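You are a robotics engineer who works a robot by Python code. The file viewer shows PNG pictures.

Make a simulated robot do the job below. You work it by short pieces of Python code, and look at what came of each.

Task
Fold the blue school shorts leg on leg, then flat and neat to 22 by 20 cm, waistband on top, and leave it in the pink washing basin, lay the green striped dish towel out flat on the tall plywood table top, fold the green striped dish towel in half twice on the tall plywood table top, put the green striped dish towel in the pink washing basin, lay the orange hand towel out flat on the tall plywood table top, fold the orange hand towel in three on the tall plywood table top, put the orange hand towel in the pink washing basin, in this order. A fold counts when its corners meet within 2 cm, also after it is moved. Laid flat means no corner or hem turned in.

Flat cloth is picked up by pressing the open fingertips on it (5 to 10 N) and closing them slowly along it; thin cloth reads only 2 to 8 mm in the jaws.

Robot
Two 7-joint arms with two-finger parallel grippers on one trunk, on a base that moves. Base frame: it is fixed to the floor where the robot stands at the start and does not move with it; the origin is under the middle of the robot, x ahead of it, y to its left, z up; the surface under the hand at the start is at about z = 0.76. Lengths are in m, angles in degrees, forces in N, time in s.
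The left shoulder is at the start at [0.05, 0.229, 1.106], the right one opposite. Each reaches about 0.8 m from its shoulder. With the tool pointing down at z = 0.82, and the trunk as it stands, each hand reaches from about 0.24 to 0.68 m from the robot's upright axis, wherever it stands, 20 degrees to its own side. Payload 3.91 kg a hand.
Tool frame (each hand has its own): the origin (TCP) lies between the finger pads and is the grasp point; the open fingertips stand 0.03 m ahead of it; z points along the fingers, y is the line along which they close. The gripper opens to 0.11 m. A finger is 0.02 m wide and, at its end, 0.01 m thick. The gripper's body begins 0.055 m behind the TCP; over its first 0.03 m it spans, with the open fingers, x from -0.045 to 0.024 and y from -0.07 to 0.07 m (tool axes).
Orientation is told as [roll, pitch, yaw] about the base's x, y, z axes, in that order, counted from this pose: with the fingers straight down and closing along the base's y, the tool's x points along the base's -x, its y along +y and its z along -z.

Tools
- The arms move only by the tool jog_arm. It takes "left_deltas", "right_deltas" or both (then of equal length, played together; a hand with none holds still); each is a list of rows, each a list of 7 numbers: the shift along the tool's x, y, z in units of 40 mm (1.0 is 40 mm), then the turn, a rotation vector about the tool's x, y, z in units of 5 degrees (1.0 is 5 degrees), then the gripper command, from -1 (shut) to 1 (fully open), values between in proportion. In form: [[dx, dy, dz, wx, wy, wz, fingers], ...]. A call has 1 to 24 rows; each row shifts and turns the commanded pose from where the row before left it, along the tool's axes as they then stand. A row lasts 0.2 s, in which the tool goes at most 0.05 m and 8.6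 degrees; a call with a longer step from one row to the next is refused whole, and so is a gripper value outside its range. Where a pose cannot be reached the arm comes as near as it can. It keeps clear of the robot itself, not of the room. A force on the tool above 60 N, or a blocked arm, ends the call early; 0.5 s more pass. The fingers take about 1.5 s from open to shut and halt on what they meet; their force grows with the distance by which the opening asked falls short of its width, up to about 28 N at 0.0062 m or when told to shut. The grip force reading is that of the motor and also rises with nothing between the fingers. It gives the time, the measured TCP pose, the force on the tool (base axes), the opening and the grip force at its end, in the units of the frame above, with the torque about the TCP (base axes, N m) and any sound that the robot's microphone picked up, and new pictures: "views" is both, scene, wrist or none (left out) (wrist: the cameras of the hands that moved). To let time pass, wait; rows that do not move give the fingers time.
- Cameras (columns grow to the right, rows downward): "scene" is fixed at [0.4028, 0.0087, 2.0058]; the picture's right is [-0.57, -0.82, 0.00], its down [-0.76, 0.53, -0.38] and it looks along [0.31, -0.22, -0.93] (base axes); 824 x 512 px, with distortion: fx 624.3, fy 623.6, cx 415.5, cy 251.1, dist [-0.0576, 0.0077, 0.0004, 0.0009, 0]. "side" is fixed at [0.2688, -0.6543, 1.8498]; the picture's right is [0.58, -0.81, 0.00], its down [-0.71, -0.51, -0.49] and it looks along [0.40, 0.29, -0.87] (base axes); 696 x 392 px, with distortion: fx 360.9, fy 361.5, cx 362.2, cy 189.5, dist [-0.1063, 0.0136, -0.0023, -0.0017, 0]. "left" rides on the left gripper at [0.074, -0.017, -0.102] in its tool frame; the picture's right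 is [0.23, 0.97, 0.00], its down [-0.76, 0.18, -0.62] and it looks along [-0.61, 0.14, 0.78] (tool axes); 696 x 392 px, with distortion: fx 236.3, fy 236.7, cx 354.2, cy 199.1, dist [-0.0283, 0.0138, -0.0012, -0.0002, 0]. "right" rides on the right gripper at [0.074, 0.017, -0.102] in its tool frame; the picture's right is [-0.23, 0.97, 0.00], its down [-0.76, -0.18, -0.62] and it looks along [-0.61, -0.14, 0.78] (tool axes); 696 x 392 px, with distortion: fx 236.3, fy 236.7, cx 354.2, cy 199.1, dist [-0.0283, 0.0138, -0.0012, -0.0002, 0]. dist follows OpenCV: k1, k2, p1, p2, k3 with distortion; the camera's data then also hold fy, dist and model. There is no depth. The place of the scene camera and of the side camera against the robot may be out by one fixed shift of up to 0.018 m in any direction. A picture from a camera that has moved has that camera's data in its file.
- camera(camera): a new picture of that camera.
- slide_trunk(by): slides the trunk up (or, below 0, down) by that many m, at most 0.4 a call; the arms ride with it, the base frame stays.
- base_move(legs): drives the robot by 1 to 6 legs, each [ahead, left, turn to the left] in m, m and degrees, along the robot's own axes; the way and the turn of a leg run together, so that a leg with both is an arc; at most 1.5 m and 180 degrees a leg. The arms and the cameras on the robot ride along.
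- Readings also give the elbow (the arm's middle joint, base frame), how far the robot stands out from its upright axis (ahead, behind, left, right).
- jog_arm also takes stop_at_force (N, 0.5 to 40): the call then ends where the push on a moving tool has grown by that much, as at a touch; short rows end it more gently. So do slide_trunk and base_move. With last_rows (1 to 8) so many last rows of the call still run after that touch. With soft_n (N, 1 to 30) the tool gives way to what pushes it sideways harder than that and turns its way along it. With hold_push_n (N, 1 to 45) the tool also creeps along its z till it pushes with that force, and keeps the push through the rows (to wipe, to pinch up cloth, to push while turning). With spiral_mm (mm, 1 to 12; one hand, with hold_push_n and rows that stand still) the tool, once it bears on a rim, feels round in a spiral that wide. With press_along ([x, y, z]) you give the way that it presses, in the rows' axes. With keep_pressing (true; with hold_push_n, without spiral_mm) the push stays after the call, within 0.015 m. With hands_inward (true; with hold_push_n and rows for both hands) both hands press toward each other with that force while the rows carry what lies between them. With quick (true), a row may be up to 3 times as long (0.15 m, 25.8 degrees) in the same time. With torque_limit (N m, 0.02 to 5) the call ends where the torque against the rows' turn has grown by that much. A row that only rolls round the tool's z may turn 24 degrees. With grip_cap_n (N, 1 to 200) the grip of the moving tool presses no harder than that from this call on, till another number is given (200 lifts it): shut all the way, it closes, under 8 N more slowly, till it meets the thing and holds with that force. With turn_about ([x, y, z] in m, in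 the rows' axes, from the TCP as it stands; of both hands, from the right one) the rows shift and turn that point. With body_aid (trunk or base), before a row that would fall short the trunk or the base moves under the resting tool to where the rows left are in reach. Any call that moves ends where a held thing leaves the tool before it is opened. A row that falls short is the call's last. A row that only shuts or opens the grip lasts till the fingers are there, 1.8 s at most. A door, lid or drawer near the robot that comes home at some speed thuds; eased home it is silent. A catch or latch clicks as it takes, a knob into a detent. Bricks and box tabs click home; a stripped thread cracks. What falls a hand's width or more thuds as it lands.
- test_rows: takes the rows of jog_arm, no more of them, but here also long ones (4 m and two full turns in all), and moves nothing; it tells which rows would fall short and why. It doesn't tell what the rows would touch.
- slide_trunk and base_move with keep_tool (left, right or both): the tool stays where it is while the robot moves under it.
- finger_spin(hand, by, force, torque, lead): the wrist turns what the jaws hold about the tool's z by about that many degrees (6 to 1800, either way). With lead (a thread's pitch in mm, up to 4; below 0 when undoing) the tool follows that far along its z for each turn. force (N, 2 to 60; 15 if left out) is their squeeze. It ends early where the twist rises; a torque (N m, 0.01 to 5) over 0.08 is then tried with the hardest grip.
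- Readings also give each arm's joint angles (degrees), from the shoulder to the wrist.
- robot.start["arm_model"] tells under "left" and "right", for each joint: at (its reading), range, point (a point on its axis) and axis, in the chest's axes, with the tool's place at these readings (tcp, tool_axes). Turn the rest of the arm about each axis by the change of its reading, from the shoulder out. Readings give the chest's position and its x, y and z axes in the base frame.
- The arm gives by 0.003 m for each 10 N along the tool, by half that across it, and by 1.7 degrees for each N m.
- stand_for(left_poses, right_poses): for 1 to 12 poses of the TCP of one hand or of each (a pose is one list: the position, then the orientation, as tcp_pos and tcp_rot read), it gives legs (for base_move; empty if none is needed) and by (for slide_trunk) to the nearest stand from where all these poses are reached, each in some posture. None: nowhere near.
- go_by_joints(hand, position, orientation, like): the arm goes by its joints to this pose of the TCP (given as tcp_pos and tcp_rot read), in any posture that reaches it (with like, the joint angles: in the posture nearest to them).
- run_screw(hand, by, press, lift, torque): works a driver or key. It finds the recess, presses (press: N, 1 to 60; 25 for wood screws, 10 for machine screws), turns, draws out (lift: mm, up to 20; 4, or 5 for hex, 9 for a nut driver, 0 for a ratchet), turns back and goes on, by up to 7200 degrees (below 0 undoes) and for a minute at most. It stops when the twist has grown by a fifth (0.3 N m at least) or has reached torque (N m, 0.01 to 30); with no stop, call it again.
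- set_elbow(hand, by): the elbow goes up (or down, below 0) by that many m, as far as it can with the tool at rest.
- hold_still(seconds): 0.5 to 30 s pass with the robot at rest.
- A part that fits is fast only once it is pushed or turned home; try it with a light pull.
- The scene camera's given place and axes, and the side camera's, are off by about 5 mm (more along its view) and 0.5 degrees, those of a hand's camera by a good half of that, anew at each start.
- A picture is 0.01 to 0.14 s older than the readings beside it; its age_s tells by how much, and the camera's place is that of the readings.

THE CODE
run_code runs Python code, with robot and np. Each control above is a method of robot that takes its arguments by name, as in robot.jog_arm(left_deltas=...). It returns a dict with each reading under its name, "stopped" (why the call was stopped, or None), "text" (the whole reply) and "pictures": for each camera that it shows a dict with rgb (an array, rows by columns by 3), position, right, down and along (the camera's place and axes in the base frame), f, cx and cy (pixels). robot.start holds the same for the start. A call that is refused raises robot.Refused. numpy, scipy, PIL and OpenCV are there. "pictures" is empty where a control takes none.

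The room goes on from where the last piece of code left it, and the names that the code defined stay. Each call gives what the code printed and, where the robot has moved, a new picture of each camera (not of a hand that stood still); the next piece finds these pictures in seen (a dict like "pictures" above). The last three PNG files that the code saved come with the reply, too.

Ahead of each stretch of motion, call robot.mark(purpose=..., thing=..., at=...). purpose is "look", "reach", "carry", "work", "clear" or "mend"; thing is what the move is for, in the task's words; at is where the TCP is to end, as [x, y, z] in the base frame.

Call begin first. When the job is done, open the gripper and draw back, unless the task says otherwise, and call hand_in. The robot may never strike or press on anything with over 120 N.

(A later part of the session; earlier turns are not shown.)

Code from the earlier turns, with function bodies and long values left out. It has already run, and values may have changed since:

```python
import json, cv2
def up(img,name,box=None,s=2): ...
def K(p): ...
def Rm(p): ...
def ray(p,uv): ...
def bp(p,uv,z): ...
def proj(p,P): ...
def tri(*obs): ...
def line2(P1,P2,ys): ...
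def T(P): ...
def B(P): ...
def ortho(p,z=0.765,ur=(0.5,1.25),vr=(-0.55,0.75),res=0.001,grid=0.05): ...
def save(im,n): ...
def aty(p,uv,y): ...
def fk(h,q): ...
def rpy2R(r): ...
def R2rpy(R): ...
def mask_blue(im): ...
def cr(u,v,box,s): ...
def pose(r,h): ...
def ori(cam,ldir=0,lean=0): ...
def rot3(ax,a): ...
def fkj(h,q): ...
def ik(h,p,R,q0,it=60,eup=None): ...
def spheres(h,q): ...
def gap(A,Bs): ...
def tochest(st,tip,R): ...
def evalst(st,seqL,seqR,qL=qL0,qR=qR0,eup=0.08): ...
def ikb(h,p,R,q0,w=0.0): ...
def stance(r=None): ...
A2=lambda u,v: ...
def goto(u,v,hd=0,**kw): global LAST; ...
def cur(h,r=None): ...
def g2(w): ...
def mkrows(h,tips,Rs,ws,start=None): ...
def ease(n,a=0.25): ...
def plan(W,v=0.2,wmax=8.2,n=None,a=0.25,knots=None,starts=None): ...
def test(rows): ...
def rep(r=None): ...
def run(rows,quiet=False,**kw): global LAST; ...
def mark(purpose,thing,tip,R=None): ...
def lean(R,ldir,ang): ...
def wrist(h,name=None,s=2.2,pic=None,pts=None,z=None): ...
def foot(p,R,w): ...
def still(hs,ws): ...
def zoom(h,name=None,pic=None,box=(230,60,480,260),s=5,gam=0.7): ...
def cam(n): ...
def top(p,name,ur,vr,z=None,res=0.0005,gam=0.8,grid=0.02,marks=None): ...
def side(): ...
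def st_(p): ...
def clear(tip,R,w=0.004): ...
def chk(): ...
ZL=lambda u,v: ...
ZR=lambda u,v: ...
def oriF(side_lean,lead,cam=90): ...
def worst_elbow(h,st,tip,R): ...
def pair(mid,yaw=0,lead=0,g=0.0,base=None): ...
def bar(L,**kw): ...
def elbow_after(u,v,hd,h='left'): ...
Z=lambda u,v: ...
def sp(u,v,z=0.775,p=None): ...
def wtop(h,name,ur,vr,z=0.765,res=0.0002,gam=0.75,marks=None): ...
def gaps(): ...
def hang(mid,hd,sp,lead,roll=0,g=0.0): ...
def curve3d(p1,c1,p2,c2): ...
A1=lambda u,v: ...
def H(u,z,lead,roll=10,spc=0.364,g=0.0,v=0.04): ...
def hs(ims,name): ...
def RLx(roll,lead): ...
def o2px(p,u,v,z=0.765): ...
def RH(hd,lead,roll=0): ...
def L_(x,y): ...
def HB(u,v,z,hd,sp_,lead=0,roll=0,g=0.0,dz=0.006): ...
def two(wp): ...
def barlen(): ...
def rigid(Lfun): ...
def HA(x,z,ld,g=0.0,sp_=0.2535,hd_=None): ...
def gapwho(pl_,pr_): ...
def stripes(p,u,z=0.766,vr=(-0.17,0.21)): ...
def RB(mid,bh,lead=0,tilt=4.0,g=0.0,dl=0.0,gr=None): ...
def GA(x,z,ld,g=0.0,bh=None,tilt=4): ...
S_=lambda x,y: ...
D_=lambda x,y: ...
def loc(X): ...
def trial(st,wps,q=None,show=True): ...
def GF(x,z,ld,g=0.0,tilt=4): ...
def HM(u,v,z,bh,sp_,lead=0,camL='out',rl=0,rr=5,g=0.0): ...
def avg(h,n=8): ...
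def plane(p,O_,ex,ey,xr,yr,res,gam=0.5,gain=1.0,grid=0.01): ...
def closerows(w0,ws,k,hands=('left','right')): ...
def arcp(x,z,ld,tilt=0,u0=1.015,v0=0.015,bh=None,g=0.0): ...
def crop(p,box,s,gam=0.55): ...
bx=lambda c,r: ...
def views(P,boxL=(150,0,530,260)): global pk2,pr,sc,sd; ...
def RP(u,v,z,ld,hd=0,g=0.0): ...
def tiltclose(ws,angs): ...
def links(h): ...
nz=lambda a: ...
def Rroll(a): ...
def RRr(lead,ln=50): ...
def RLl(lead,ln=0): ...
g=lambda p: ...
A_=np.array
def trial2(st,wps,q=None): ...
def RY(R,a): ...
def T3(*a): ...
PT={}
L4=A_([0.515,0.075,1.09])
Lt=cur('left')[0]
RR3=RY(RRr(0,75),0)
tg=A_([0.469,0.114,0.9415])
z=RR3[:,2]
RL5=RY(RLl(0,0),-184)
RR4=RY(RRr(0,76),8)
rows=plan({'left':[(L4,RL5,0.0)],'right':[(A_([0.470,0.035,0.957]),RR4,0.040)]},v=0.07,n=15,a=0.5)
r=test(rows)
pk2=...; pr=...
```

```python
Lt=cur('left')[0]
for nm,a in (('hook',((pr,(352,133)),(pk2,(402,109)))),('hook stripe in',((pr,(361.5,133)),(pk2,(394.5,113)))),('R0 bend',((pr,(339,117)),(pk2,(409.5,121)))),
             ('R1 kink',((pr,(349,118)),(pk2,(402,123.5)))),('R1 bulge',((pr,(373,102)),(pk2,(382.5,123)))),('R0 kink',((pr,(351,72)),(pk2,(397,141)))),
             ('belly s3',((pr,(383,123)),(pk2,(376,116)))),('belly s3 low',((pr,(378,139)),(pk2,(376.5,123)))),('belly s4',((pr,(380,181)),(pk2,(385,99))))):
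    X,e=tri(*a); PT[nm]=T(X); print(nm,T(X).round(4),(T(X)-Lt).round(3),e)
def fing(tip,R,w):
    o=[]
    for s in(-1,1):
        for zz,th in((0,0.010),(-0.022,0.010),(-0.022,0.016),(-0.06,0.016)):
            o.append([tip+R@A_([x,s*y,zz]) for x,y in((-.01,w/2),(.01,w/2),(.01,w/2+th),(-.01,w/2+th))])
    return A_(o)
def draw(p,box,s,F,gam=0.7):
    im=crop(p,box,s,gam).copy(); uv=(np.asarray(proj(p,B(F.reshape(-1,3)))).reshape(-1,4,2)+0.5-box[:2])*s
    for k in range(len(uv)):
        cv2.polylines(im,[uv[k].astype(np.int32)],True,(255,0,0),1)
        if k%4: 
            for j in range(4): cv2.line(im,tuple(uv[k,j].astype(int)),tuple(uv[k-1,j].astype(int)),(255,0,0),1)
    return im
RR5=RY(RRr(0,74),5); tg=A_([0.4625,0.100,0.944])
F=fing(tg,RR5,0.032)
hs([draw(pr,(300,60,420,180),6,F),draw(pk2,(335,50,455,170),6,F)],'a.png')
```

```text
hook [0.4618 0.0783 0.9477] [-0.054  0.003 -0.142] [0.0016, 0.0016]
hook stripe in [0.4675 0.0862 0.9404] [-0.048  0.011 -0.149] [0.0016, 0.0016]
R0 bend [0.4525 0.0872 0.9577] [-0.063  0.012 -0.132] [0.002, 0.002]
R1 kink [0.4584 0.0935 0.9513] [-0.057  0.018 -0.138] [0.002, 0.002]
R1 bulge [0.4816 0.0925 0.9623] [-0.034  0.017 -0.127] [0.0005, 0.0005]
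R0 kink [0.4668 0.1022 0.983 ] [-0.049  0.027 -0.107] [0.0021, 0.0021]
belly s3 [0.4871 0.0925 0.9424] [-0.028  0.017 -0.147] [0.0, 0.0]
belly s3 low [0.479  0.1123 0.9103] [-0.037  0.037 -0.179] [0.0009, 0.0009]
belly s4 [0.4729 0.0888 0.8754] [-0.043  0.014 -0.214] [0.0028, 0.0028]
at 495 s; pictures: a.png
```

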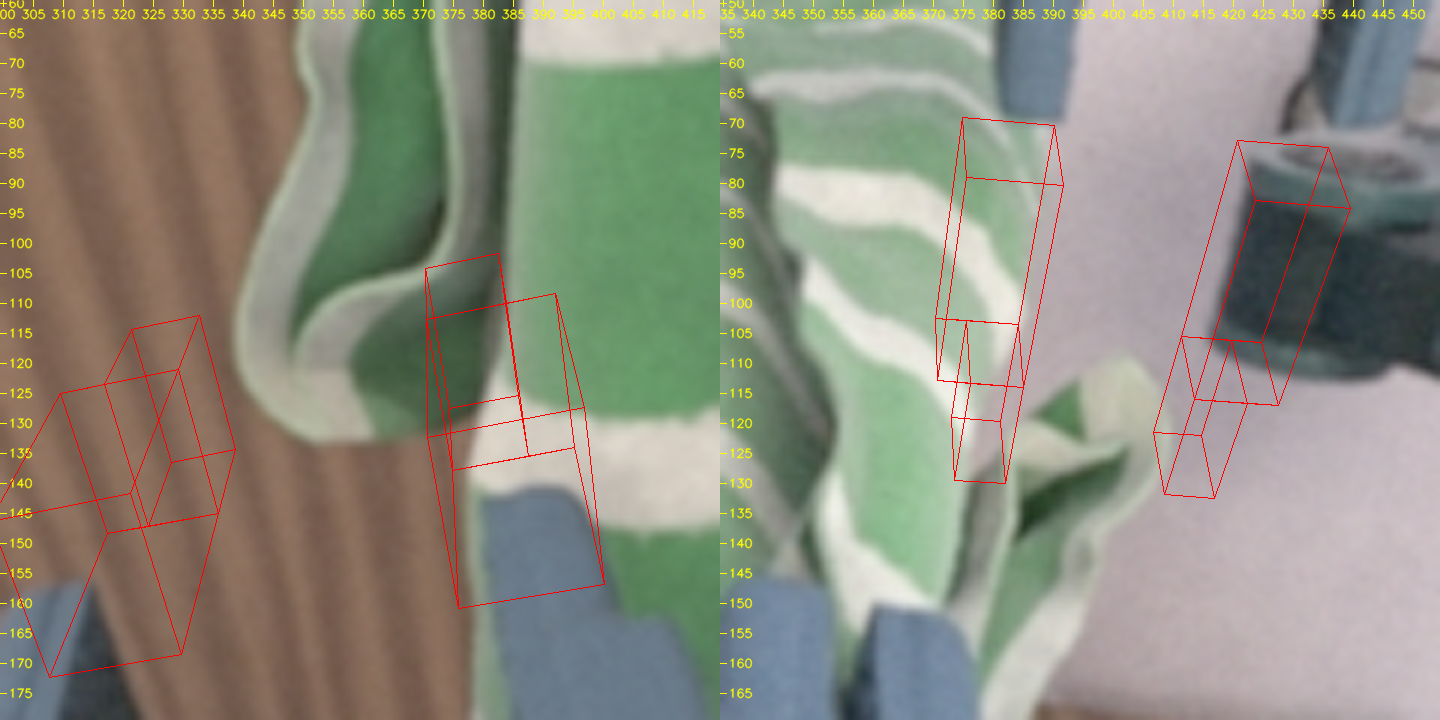

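```python
RR5=RY(RRr(0,74),-1); tg=A_([0.456,0.097,0.9435]); z=RR5[:,2]
rows=plan({'right':[(tg-z*0.035,RR5,0.033),(tg,RR5,0.033)]},v=0.06,n=10,a=0.4); gaps(); r=test(rows)
if 'every row' in r['text']:
    mark('mend','green striped dish towel',tg,RR5); run(rows); LAST=robot.hold_still(seconds=0.6)
    pr=cam('right'); pk2=avg('left',3); sd=side()
    save(crop(pr,(290,80,430,220),6,0.8),'a.png'); save(crop(pk2,(335,50,445,170),8,0.6),'b.png')
```

```text
gap min 0.074 ik err 0.0 end q [119.  22. -90.  89. -63. 100. -24.] [ 72.  42. -90. 119. -66.  16. -43.]
10 rows: every row is in reach
left tip [0.5156 0.0752 1.0897] z [ 0.  0. -1.] x [-0.07 -1.    0.  ] w 0.0027 gf 28.0 F [-0.1  0.7 -0.5] q [119, 22, -90, 89, -63, 100, -24] elb [0.4  0.35 1.25]
right tip [0.4553 0.0969 0.9438] z [ 0.01  0.96 -0.27] x [0.01 0.27 0.96] w 0.0333 gf 0.2 F [ 1.2 -1.   2.6] q [71, 42, -89, 119, -64, 17, -45] elb [ 0.37 -0.4   1.03]
stance [0.0895 0.0199 0.0589 1.1057] t 497.6 stopped None
["right joints allow a turn about the tool's z of: [340.0, -140.0]"]
frame diff 3.45
at 498 s; pictures: scene, right, side, a.png, b.png
```

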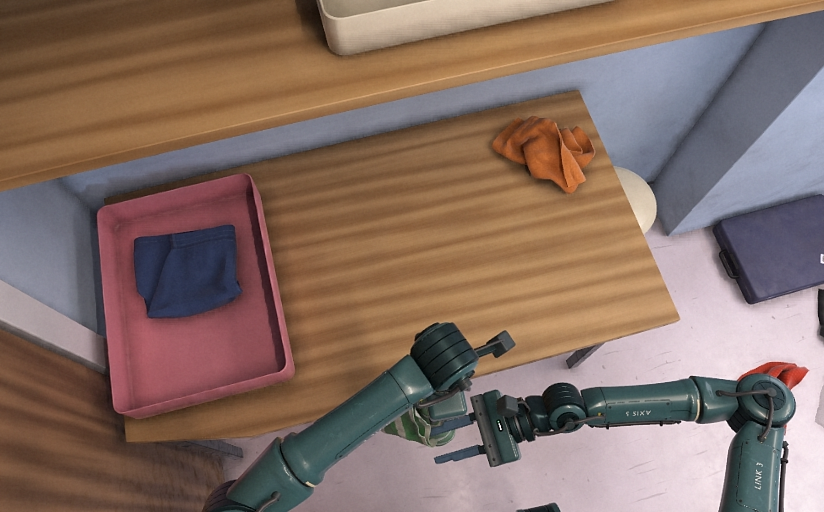

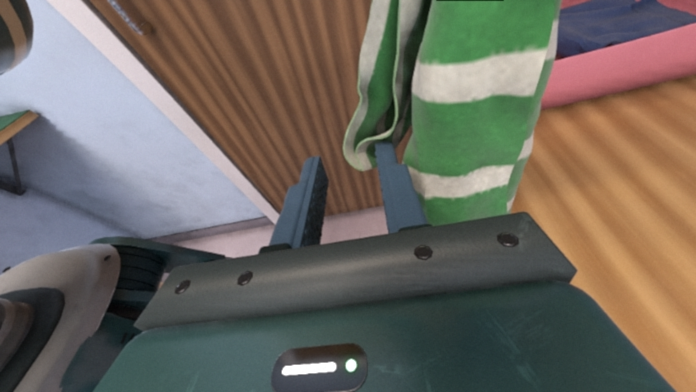

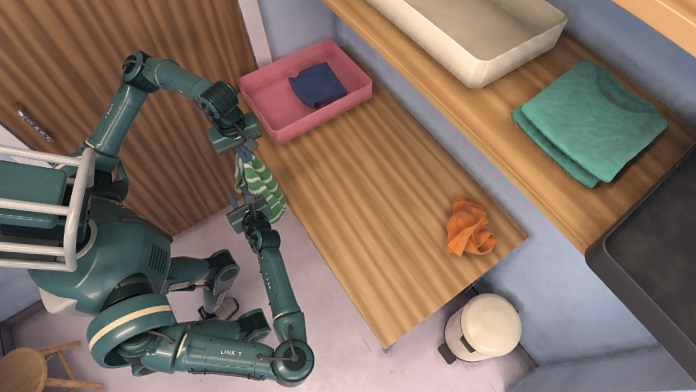

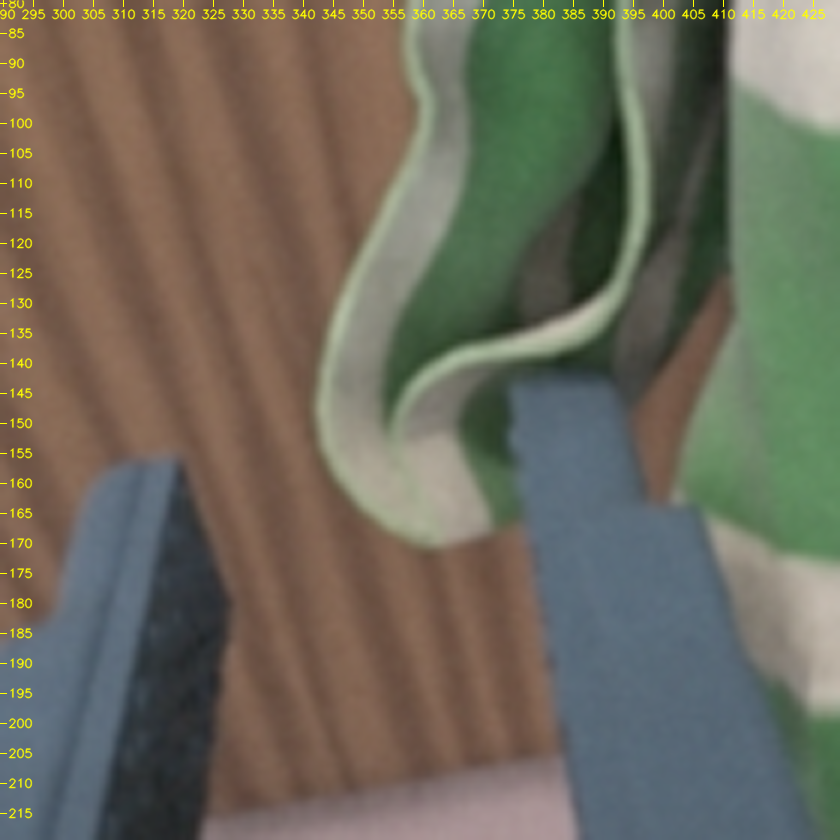

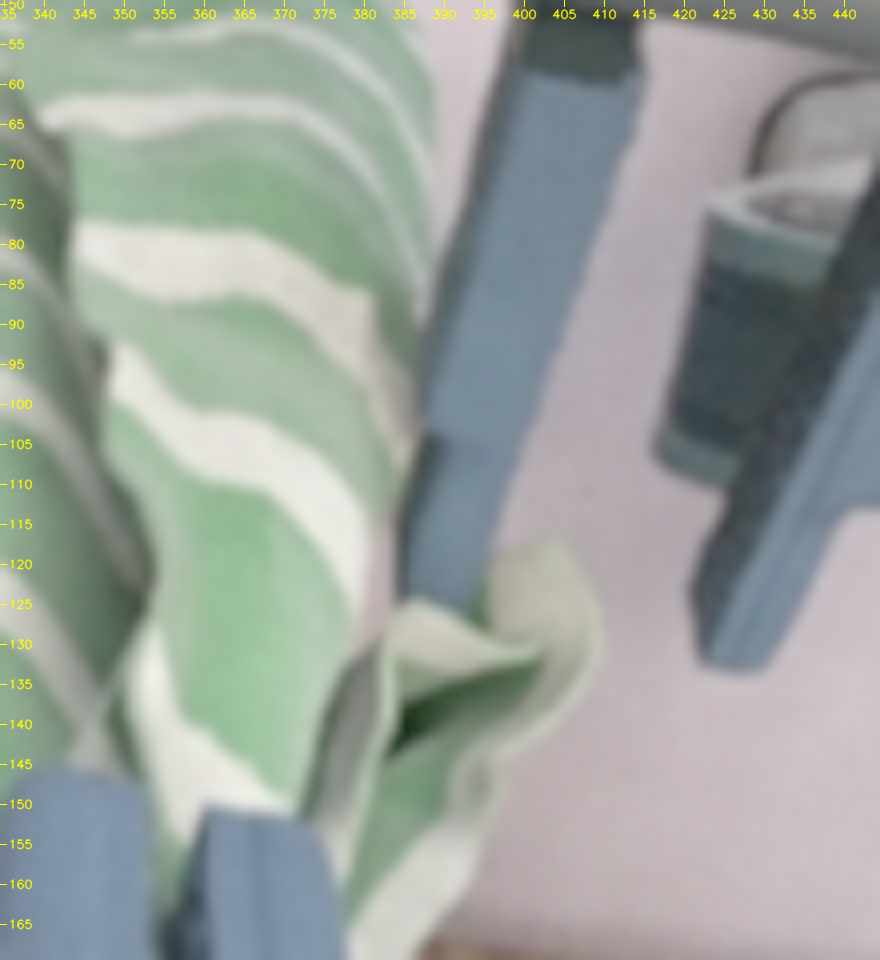

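```python
ws=[0.029,0.025,0.021,0.017,0.013]; rows={'right':[[0,0.5*0.004/0.04,0.0008/0.04,0,0,0,g2(w)] for w in ws]}
run(rows); 
pr=cam('right'); pk2=avg('left',3); sd=side()
save(crop(pr,(290,80,430,220),6,0.8),'a.png'); save(crop(pk2,(335,50,445,170),8,0.6),'b.png')
```

```text
left tip [0.5155 0.0752 1.0897] z [ 0.  0. -1.] x [-0.07 -1.    0.  ] w 0.0027 gf 28.3 F [ 0.   0.5 -0.4] q [119, 22, -90, 89, -63, 100, -24] elb [0.4  0.35 1.25]
right tip [0.4651 0.1011 0.9427] z [ 0.01  0.96 -0.27] x [0.01 0.27 0.96] w 0.0133 gf 0.0 F [ 0.9 -1.1  2.7] q [70, 41, -88, 117, -63, 18, -47] elb [ 0.37 -0.4   1.02]
stance [0.0895 0.0199 0.0589 1.1057] t 499.7 stopped None
["right joints allow a turn about the tool's z of: [340.0, -130.0]"]
frame diff 8.44
at 500 s; pictures: scene, right, side, a.png, b.png
```

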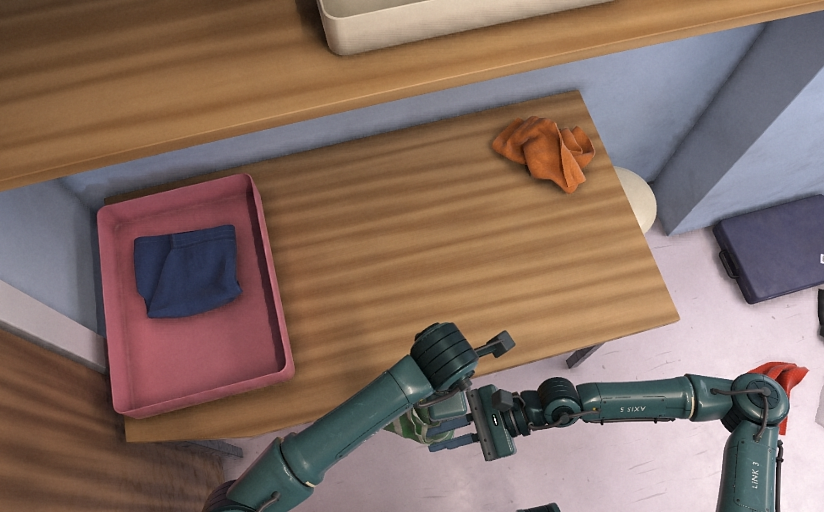

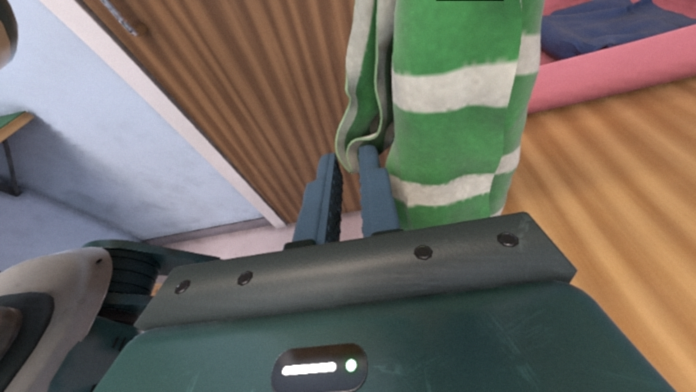

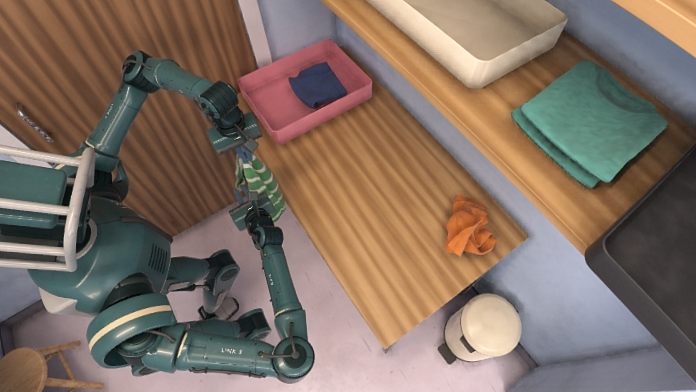

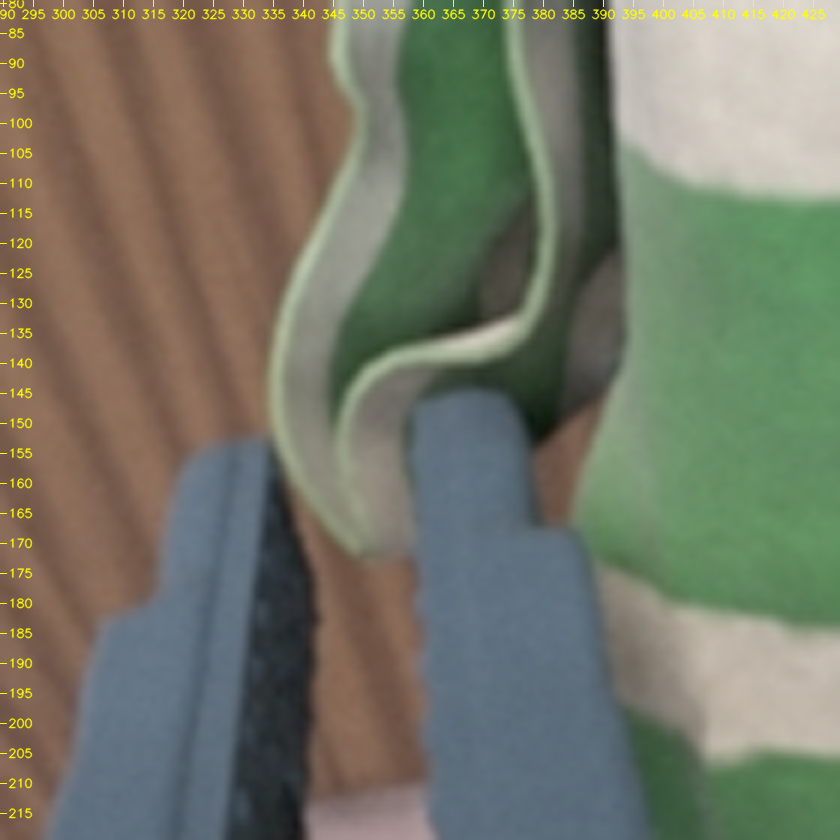

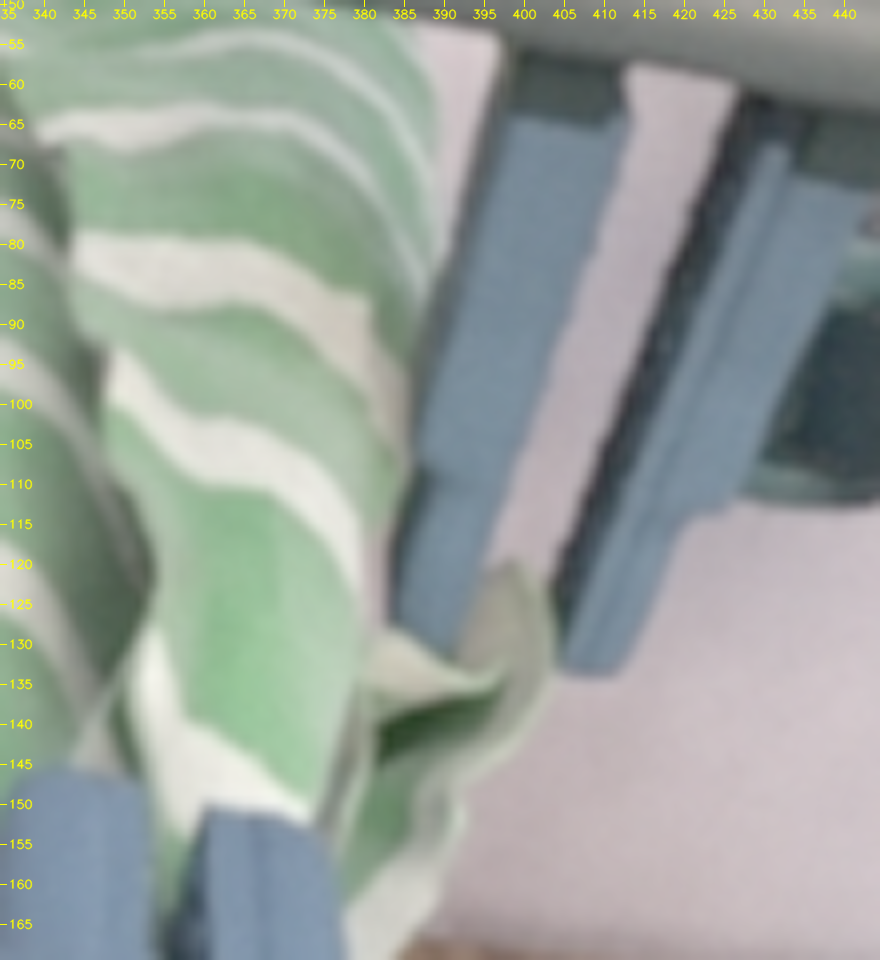

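```python
rows={'right':[[0,0.5*0.004/0.04,0.0012/0.04,0,0,0,g2(w)] for w in (0.009,0.005,0.0)]+[[0,0,0,0,0,0,-1]]*2}
run(rows,grip_cap_n=200)
pr=cam('right'); pk2=avg('left',3); sd=side()
save(crop(pr,(290,80,430,220),6,0.8),'a.png'); save(crop(pk2,(335,50,445,170),8,0.6),'b.png')
```

```text
left tip [0.5156 0.0752 1.0897] z [ 0.  0. -1.] x [-0.07 -1.    0.  ] w 0.0027 gf 28.2 F [-0.1  0.5 -0.4] q [119, 22, -90, 89, -63, 100, -24] elb [0.4  0.35 1.25]
right tip [0.4717 0.1045 0.9417] z [ 0.01  0.96 -0.27] x [0.01 0.27 0.96] w 0.0024 gf 25.4 F [ 1.1 -0.6  2.1] q [70, 40, -87, 115, -63, 19, -48] elb [ 0.38 -0.39  1.02]
stance [0.0895 0.0199 0.0589 1.1057] t 500.8 stopped None
["right joints allow a turn about the tool's z of: [340.0, -130.0]"]
frame diff 4.09
at 502 s; pictures: scene, right, side, a.png, b.png
```

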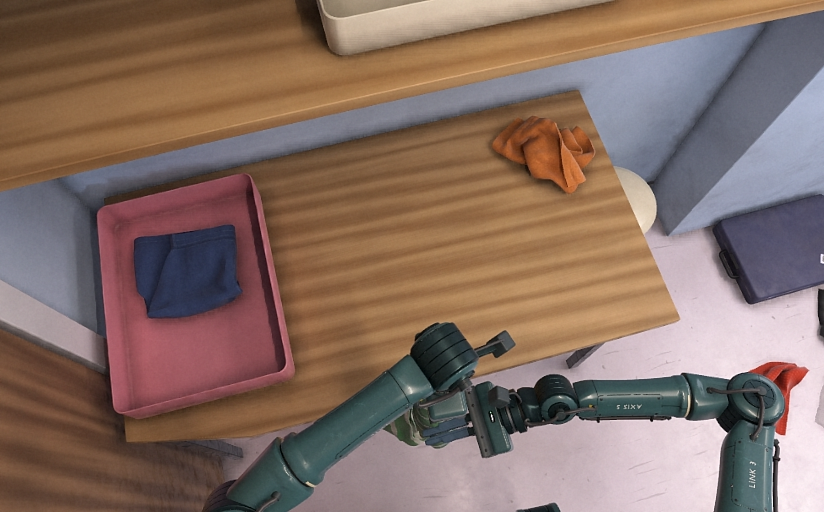

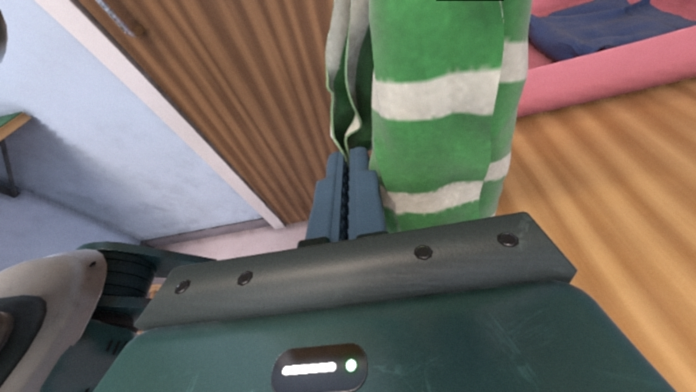

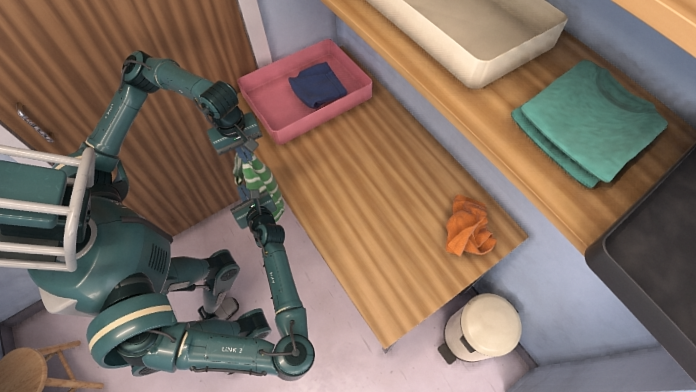

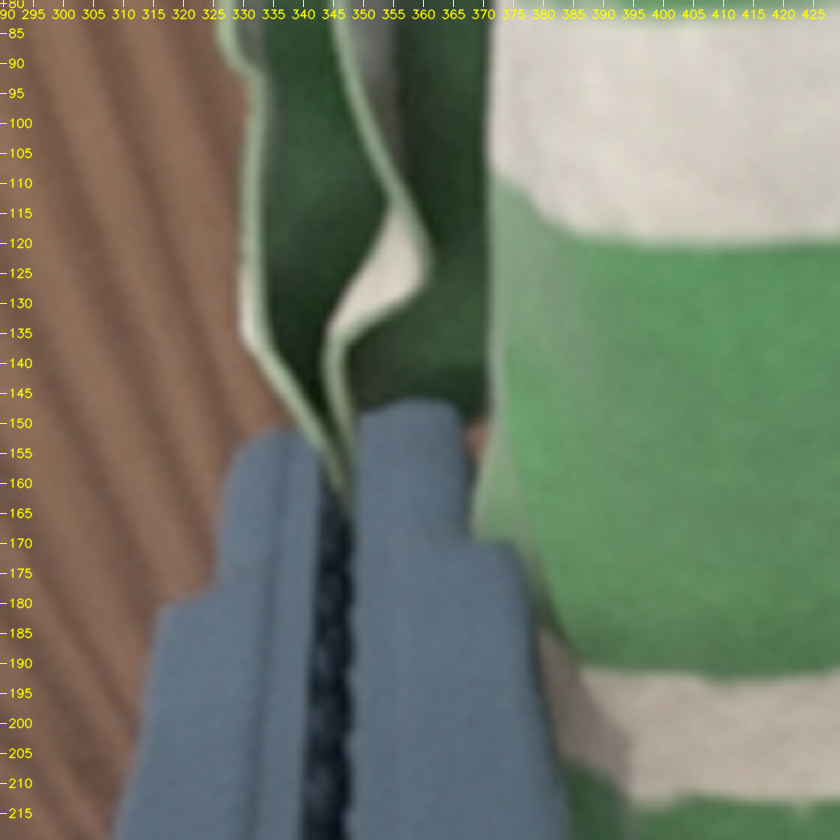

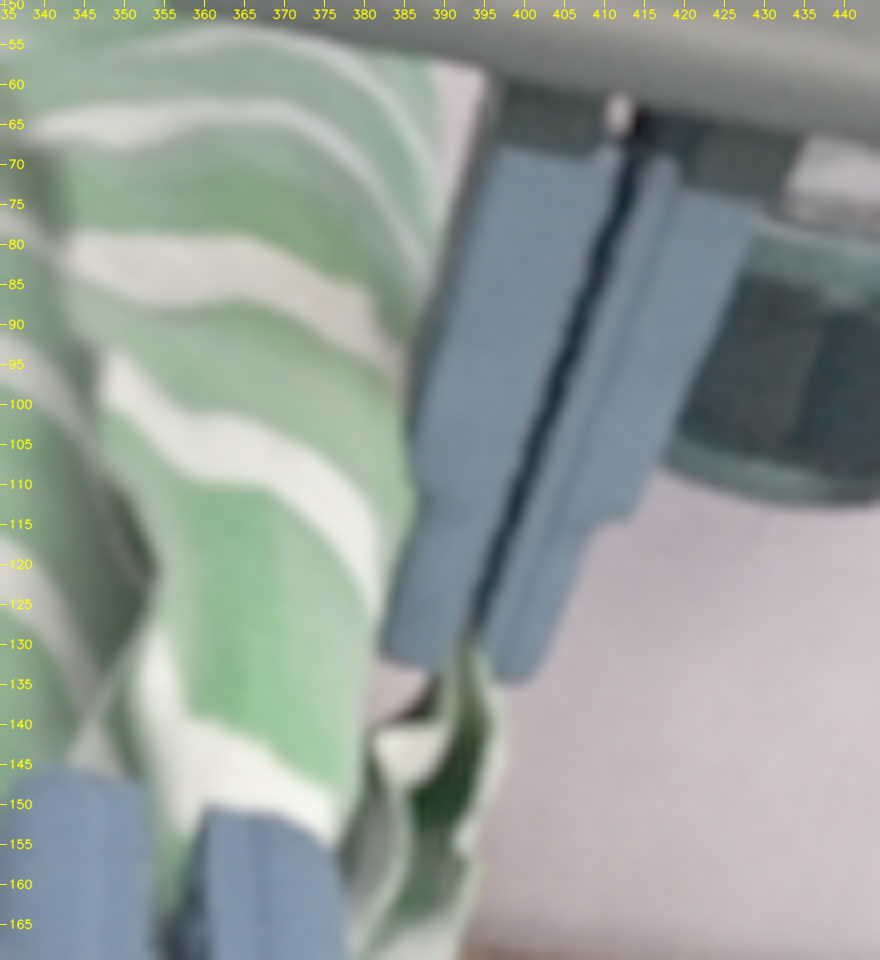

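```python
W={'left':[(A_([0.512,0.075,1.085]),RY(RLl(0,0),-130),0.0),(A_([0.506,0.08,1.075]),RY(RLl(0,0),-68),0.0),(A_([0.50,0.09,1.062]),RY(RLl(4,3),-18),0.0),(A_([0.497,0.105,1.05]),RLl(8,6),0.0)],
   'right':[(A_([0.458,0.055,0.945]),RRr(0,72),0.0),(A_([0.468,-0.015,0.965]),RRr(0,62),0.0),(A_([0.488,-0.06,1.008]),RRr(4,50),0.0),(A_([0.497,-0.072,1.053]),RRr(8,40),0.0)]}
rows=plan(W,v=0.15,a=0.2); d=barlen(); print(d.round(3)); gaps(); r=test(rows)
if 'every row' in r['text']:
    mark('mend','green striped dish towel',W['right'][-1][0],W['right'][-1][1]); run(rows); LAST=robot.hold_still(seconds=1.5)
    pr=cam('right'); pk2=avg('left',3); sd=side()
    save(crop(pr,(270,0,430,200),5,0.8),'a.png'); save(crop(pk2,(280,20,440,220),5,0.55),'b.png')
```

```text
bar 0.1484 0.177
[0.157 0.157 0.156 0.155 0.154 0.153 0.153 0.152 0.151 0.15  0.149 0.149 0.148 0.149 0.149 0.15  0.151 0.153 0.154 0.155 0.157 0.16  0.164 0.169 0.174 0.177]
gap min 0.063 ik err 0.0 end q [ 145.   27. -124.  110.  -50.   66.  152.] [100.  57. -80. 117. -63.  66. -32.]
26 rows: every row is in reach
left tip [0.4968 0.1052 1.0507] z [ 0.14 -0.1  -0.99] x [ 0.01  0.99 -0.1 ] w 0.0027 gf 28.2 F [-0.6  1.3 -0.3] q [144, 28, -123, 110, -51, 67, 153] elb [0.32 0.38 1.33]
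right tip [ 0.4964 -0.0722  1.0539] z [ 0.11  0.64 -0.76] x [-0.09  0.77  0.63] w 0.0024 gf 25.1 F [ 1.  -0.6  1.1] q [100, 58, -80, 118, -63, 66, -32] elb [ 0.32 -0.46  1.14]
stance [0.0895 0.0199 0.0589 1.1054] t 508.6 stopped None
["left joints allow a turn about the tool's z of: [340.0, -40.0]", "right joints allow a turn about the tool's z of: [240.0, -140.0]"]
frame diff 4.45
at 510 s; pictures: scene, right, left, side, a.png, b.png
```

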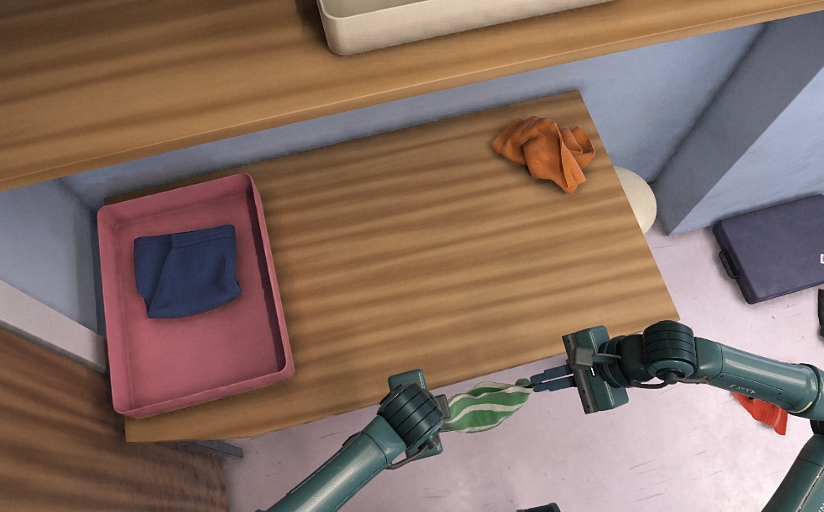

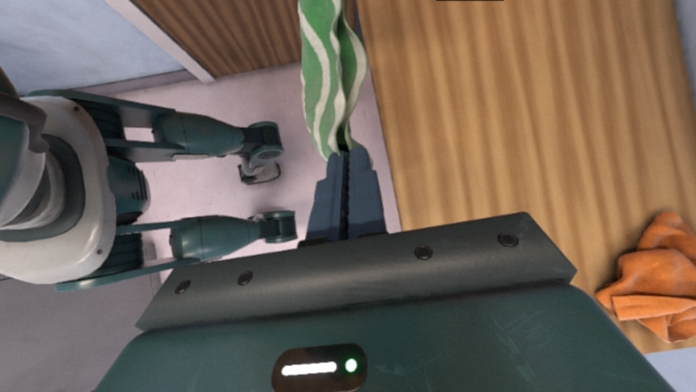

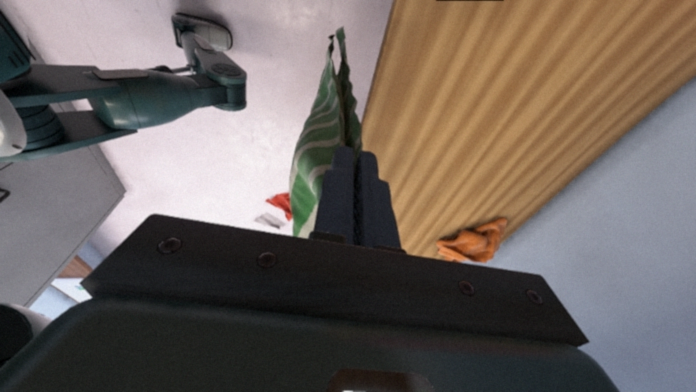

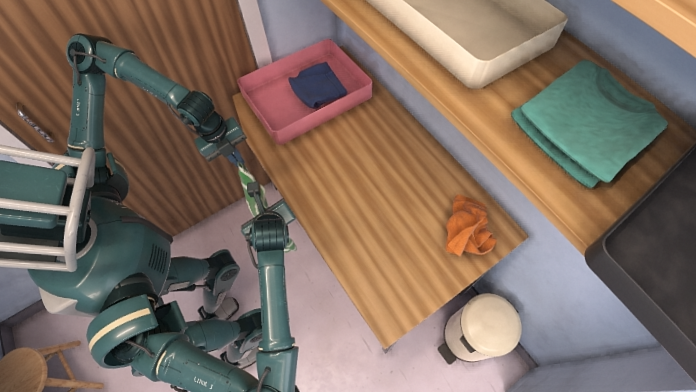

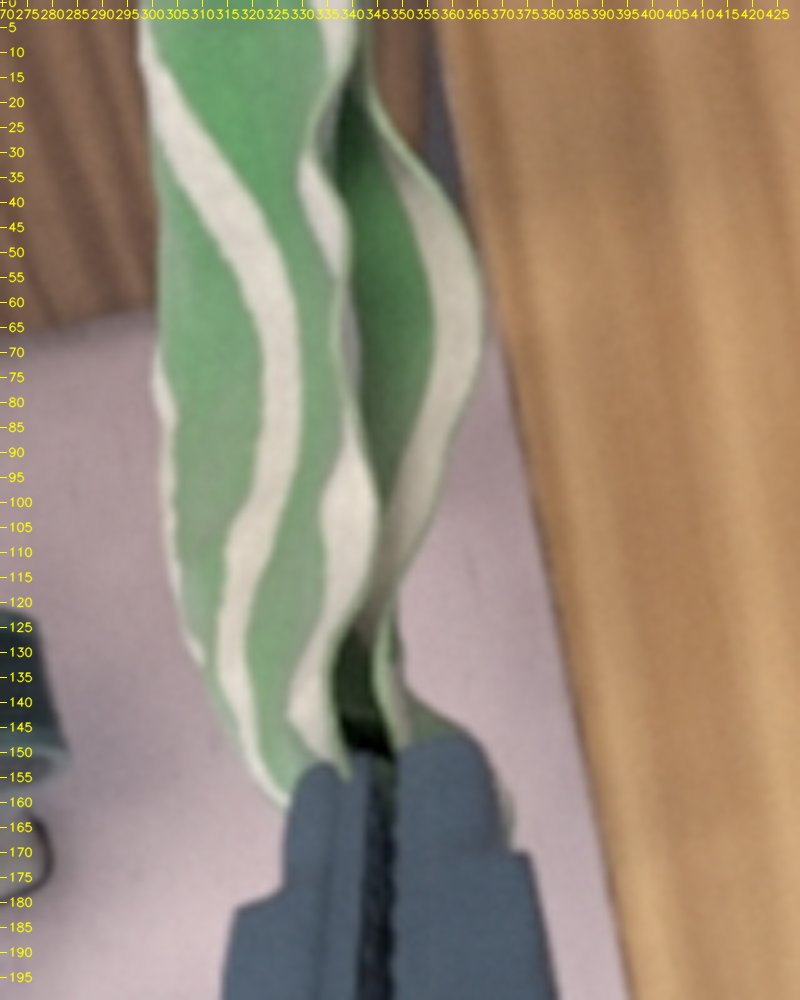

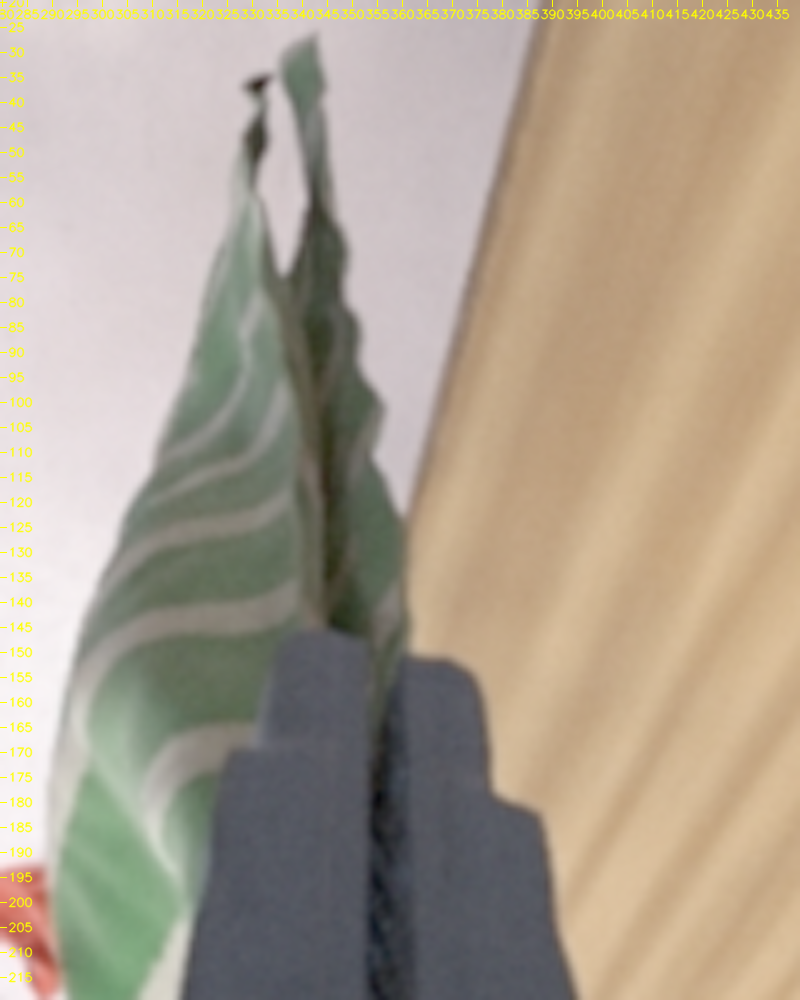

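```python
VC=0.035; SP=0.186
def HP(u,z,lead,sp=None,lnl=6,lnr=40,wl=0.0,wr=0.0,vc=None,dur=0.0):
    sp=SP if sp is None else sp; vc=VC if vc is None else vc
    return (A_([u,vc+sp/2,z]),RLl(lead,lnl),wl),(A_([u+dur,vc-sp/2,z+0.002]),RRr(lead,lnr),wr)
for zc in (0.955,0.90):
    print(zc)
    q=trial2([0.09,0.02,0,zc],[HP(0.497,0.9,8),HP(0.55,0.825,5),HP(0.64,0.815,5)])
    q=trial2([0.17,0.02,0,zc],[HP(0.72,0.815,5),HP(0.80,0.825,10),HP(0.852,0.85,15),HP(0.76,0.895,25),HP(0.68,0.86,40,lnl=10),HP(0.62,0.785,52,lnl=12),HP(0.57,0.80,52,lnl=12)],q)
```

```text
0.955
[0.5  0.04 0.9 ] err 0.0 0.0 [ 144   32 -124  111  -52   68  151] [100  55 -80 117 -64  65 -30] gap 0.13 [array([0.31, 0.4 , 1.17]), array([ 0.33, -0.45,  0.99])]
[0.55 0.04 0.83] err 0.0 0.0 [ 132   28 -128  103  -57   62  146] [ 91  51 -84 106 -67  61 -40] gap 0.13 [array([0.36, 0.38, 1.13]), array([ 0.35, -0.44,  0.96])]
[0.64 0.04 0.82] err 0.0 0.0 [ 121   20 -126   79  -54   67  133] [ 89  39 -83  82 -64  66 -53] gap 0.13 [array([0.4 , 0.34, 1.1 ]), array([ 0.39, -0.39,  0.95])]
[0.72 0.04 0.82] err 0.0 0.0 [ 121   20 -126   79  -54   67  133] [ 89  39 -83  82 -64  66 -53] gap 0.13 [array([0.48, 0.34, 1.1 ]), array([ 0.47, -0.39,  0.95])]
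[0.8  0.04 0.83] err 0.0 0.0 [ 114   13 -125   56  -54   70  123] [ 90  27 -82  58 -63  70 -67] gap 0.13 [array([0.5 , 0.3 , 1.07]), array([ 0.5 , -0.33,  0.96])]
[0.85 0.04 0.85] err 0.0 0.0 [ 110    5 -123   35  -54   74  114] [ 93  17 -80  37 -63  73 -79] gap 0.13 [array([0.52, 0.26, 1.05]), array([ 0.52, -0.28,  0.97])]
[0.76 0.04 0.9 ] err 0.0 0.0 [ 131   22 -127   84  -65   57  140] [ 95  40 -80  85 -72  59 -56] gap 0.13 [array([0.45, 0.35, 1.14]), array([ 0.47, -0.39,  0.98])]
[0.68 0.04 0.86] err 0.0 0.0 [ 109   44  -98  120 -112   69  169] [ 88  55 -81 117 -98  44 -39] gap 0.14 [array([0.44, 0.45, 1.03]), array([ 0.41, -0.45,  0.95])]
[0.62 0.04 0.79] err 0.0 0.0 [  63   48  -71  140 -153   84  169] [  65   63  -77  134 -141   37  -22] gap 0.145 [array([0.42, 0.47, 0.86]), array([ 0.37, -0.48,  0.89])]
[0.57 0.04 0.8 ] err 0.039 0.015 [  37   24  -40  141 -161  110  142] [  75   67  -87  141 -141   35  -16] gap 0.133 [array([0.41, 0.36, 0.73]), array([ 0.35, -0.49,  0.92])]
0.9
[0.5  0.04 0.9 ] err 0.0 0.0 [ 148   32 -120  105  -47   76  148] [106  53 -77 112 -59  71 -29] gap 0.13 [array([0.29, 0.4 , 1.12]), array([ 0.33, -0.44,  0.96])]
[0.55 0.04 0.83] err 0.0 0.0 [ 136   28 -125   99  -52   70  144] [ 97  49 -82 104 -63  67 -38] gap 0.13 [array([0.34, 0.38, 1.09]), array([ 0.36, -0.43,  0.93])]
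[0.64 0.04 0.82] err 0.0 0.0 [ 126   20 -124   75  -51   74  132] [ 95  38 -82  80 -61  71 -51] gap 0.13 [array([0.39, 0.34, 1.06]), array([ 0.4 , -0.38,  0.92])]
[0.72 0.04 0.82] err 0.0 0.0 [ 126   20 -124   75  -51   74  132] [ 95  38 -82  80 -61  71 -51] gap 0.13 [array([0.47, 0.34, 1.06]), array([ 0.48, -0.38,  0.92])]
[0.8  0.04 0.83] err 0.0 0.0 [ 118   11 -123   51  -52   77  120] [ 95  26 -81  55 -62  75 -65] gap 0.13 [array([0.5 , 0.29, 1.04]), array([ 0.51, -0.33,  0.93])]
[0.85 0.04 0.85] err 0.0 0.0 [ 112    0 -122   23  -52   82  109] [ 98  14 -80  30 -62  79 -78] gap 0.13 [array([0.51, 0.23, 1.01]), array([ 0.52, -0.26,  0.95])]
[0.76 0.04 0.9 ] err 0.0 0.0 [ 133   22 -122   79  -63   66  136] [101  38 -79  80 -69  65 -56] gap 0.13 [array([0.44, 0.35, 1.09]), array([ 0.47, -0.38,  0.95])]
[0.68 0.04 0.86] err 0.0 0.0 [ 140   37 -124  117  -93   52  168] [ 96  54 -80 115 -90  49 -40] gap 0.14 [array([0.39, 0.42, 1.09]), array([ 0.42, -0.45,  0.92])]
[0.62 0.04 0.79] err 0.0 0.0 [  73   47  -68  141 -141   88  169] [  78   63  -79  136 -129   40  -23] gap 0.145 [array([0.44, 0.46, 0.84]), array([ 0.37, -0.48,  0.87])]
[0.57 0.04 0.8 ] err 0.035 0.019 [  60   31  -47  141 -138  112  159] [  93   67  -91  141 -122   38  -20] gap 0.135 [array([0.46, 0.4 , 0.78]), array([ 0.36, -0.49,  0.91])]
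at 510 s; pictures: none, as the robot has not moved
```

```python
mark('carry','green striped dish towel',[0.852,VC+SP/2,0.85],RLl(25,6))
LAST=robot.slide_trunk(by=-0.15); print(LAST['stopped'])
goto(0.14,0.02,0); rep()
rows=plan(two([HP(0.565,0.835,6),HP(0.61,0.812,3),HP(0.66,0.808,3)]),v=0.1); barlen(); gaps(); chk(); r=test(rows)
if 'every row' in r['text']:
    run(rows); LAST=robot.hold_still(seconds=0.5)
    pr=cam('right'); pk2=avg('left',3); sd=side(); sc=cam('scene')
    c=proj(sc,B([0.62,0.03,0.78]))[0].astype(int); save(crop(sc,(c[0]-90,c[1]-60,c[0]+90,c[1]+60),6,0.9),'a.png')
```

```text
None
base [0.05 0.  ] -0.1 -> [0.1412 0.02   0.0589 0.9552] None
left tip [0.5483 0.1052 0.9005] z [ 0.14 -0.1  -0.99] x [ 0.02  0.99 -0.1 ] w 0.0027 gf 27.3 F [-0.3  1.4 -0.5] q [144, 28, -123, 110, -51, 67, 153] elb [0.37 0.38 1.18]
right tip [ 0.5473 -0.0723  0.9035] z [ 0.11  0.64 -0.76] x [-0.09  0.77  0.63] w 0.0024 gf 24.6 F [ 1.4 -0.3  1.2] q [101, 58, -81, 118, -63, 65, -32] elb [ 0.37 -0.46  0.99]
stance [0.1412 0.02   0.0589 0.9552] t 514.2 stopped None
bar 0.1787 0.186
gap min 0.121 ik err 0.0 end q [ 124.   22. -128.   86.  -54.   66.  137.] [ 90.  43. -85.  90. -63.  64. -49.]
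left body over table 0.126 to basin 0.107 top 1.157
right body over table 0.082 to basin 0.363 top 1.122
11 rows: every row is in reach
left tip [0.6601 0.1278 0.8079] z [ 0.06 -0.1  -0.99] x [ 0.    0.99 -0.1 ] w 0.0027 gf 27.9 F [-0.9  1.  -0.4] q [123, 23, -127, 86, -54, 66, 137] elb [0.44 0.35 1.11]
right tip [ 0.6609 -0.058   0.8098] z [ 0.04  0.64 -0.76] x [-0.03  0.77  0.64] w 0.0024 gf 24.8 F [ 1.4 -0.3  1.5] q [90, 43, -86, 90, -63, 64, -50] elb [ 0.43 -0.4   0.96]
stance [0.1411 0.02   0.0589 0.9556] t 517.7 stopped None
["left joints allow a turn about the tool's z of: [310.0, -40.0]", "right joints allow a turn about the tool's z of: [260.0, -120.0]"]
frame diff 8.99
at 519 s; pictures: scene, right, left, side, a.png
```

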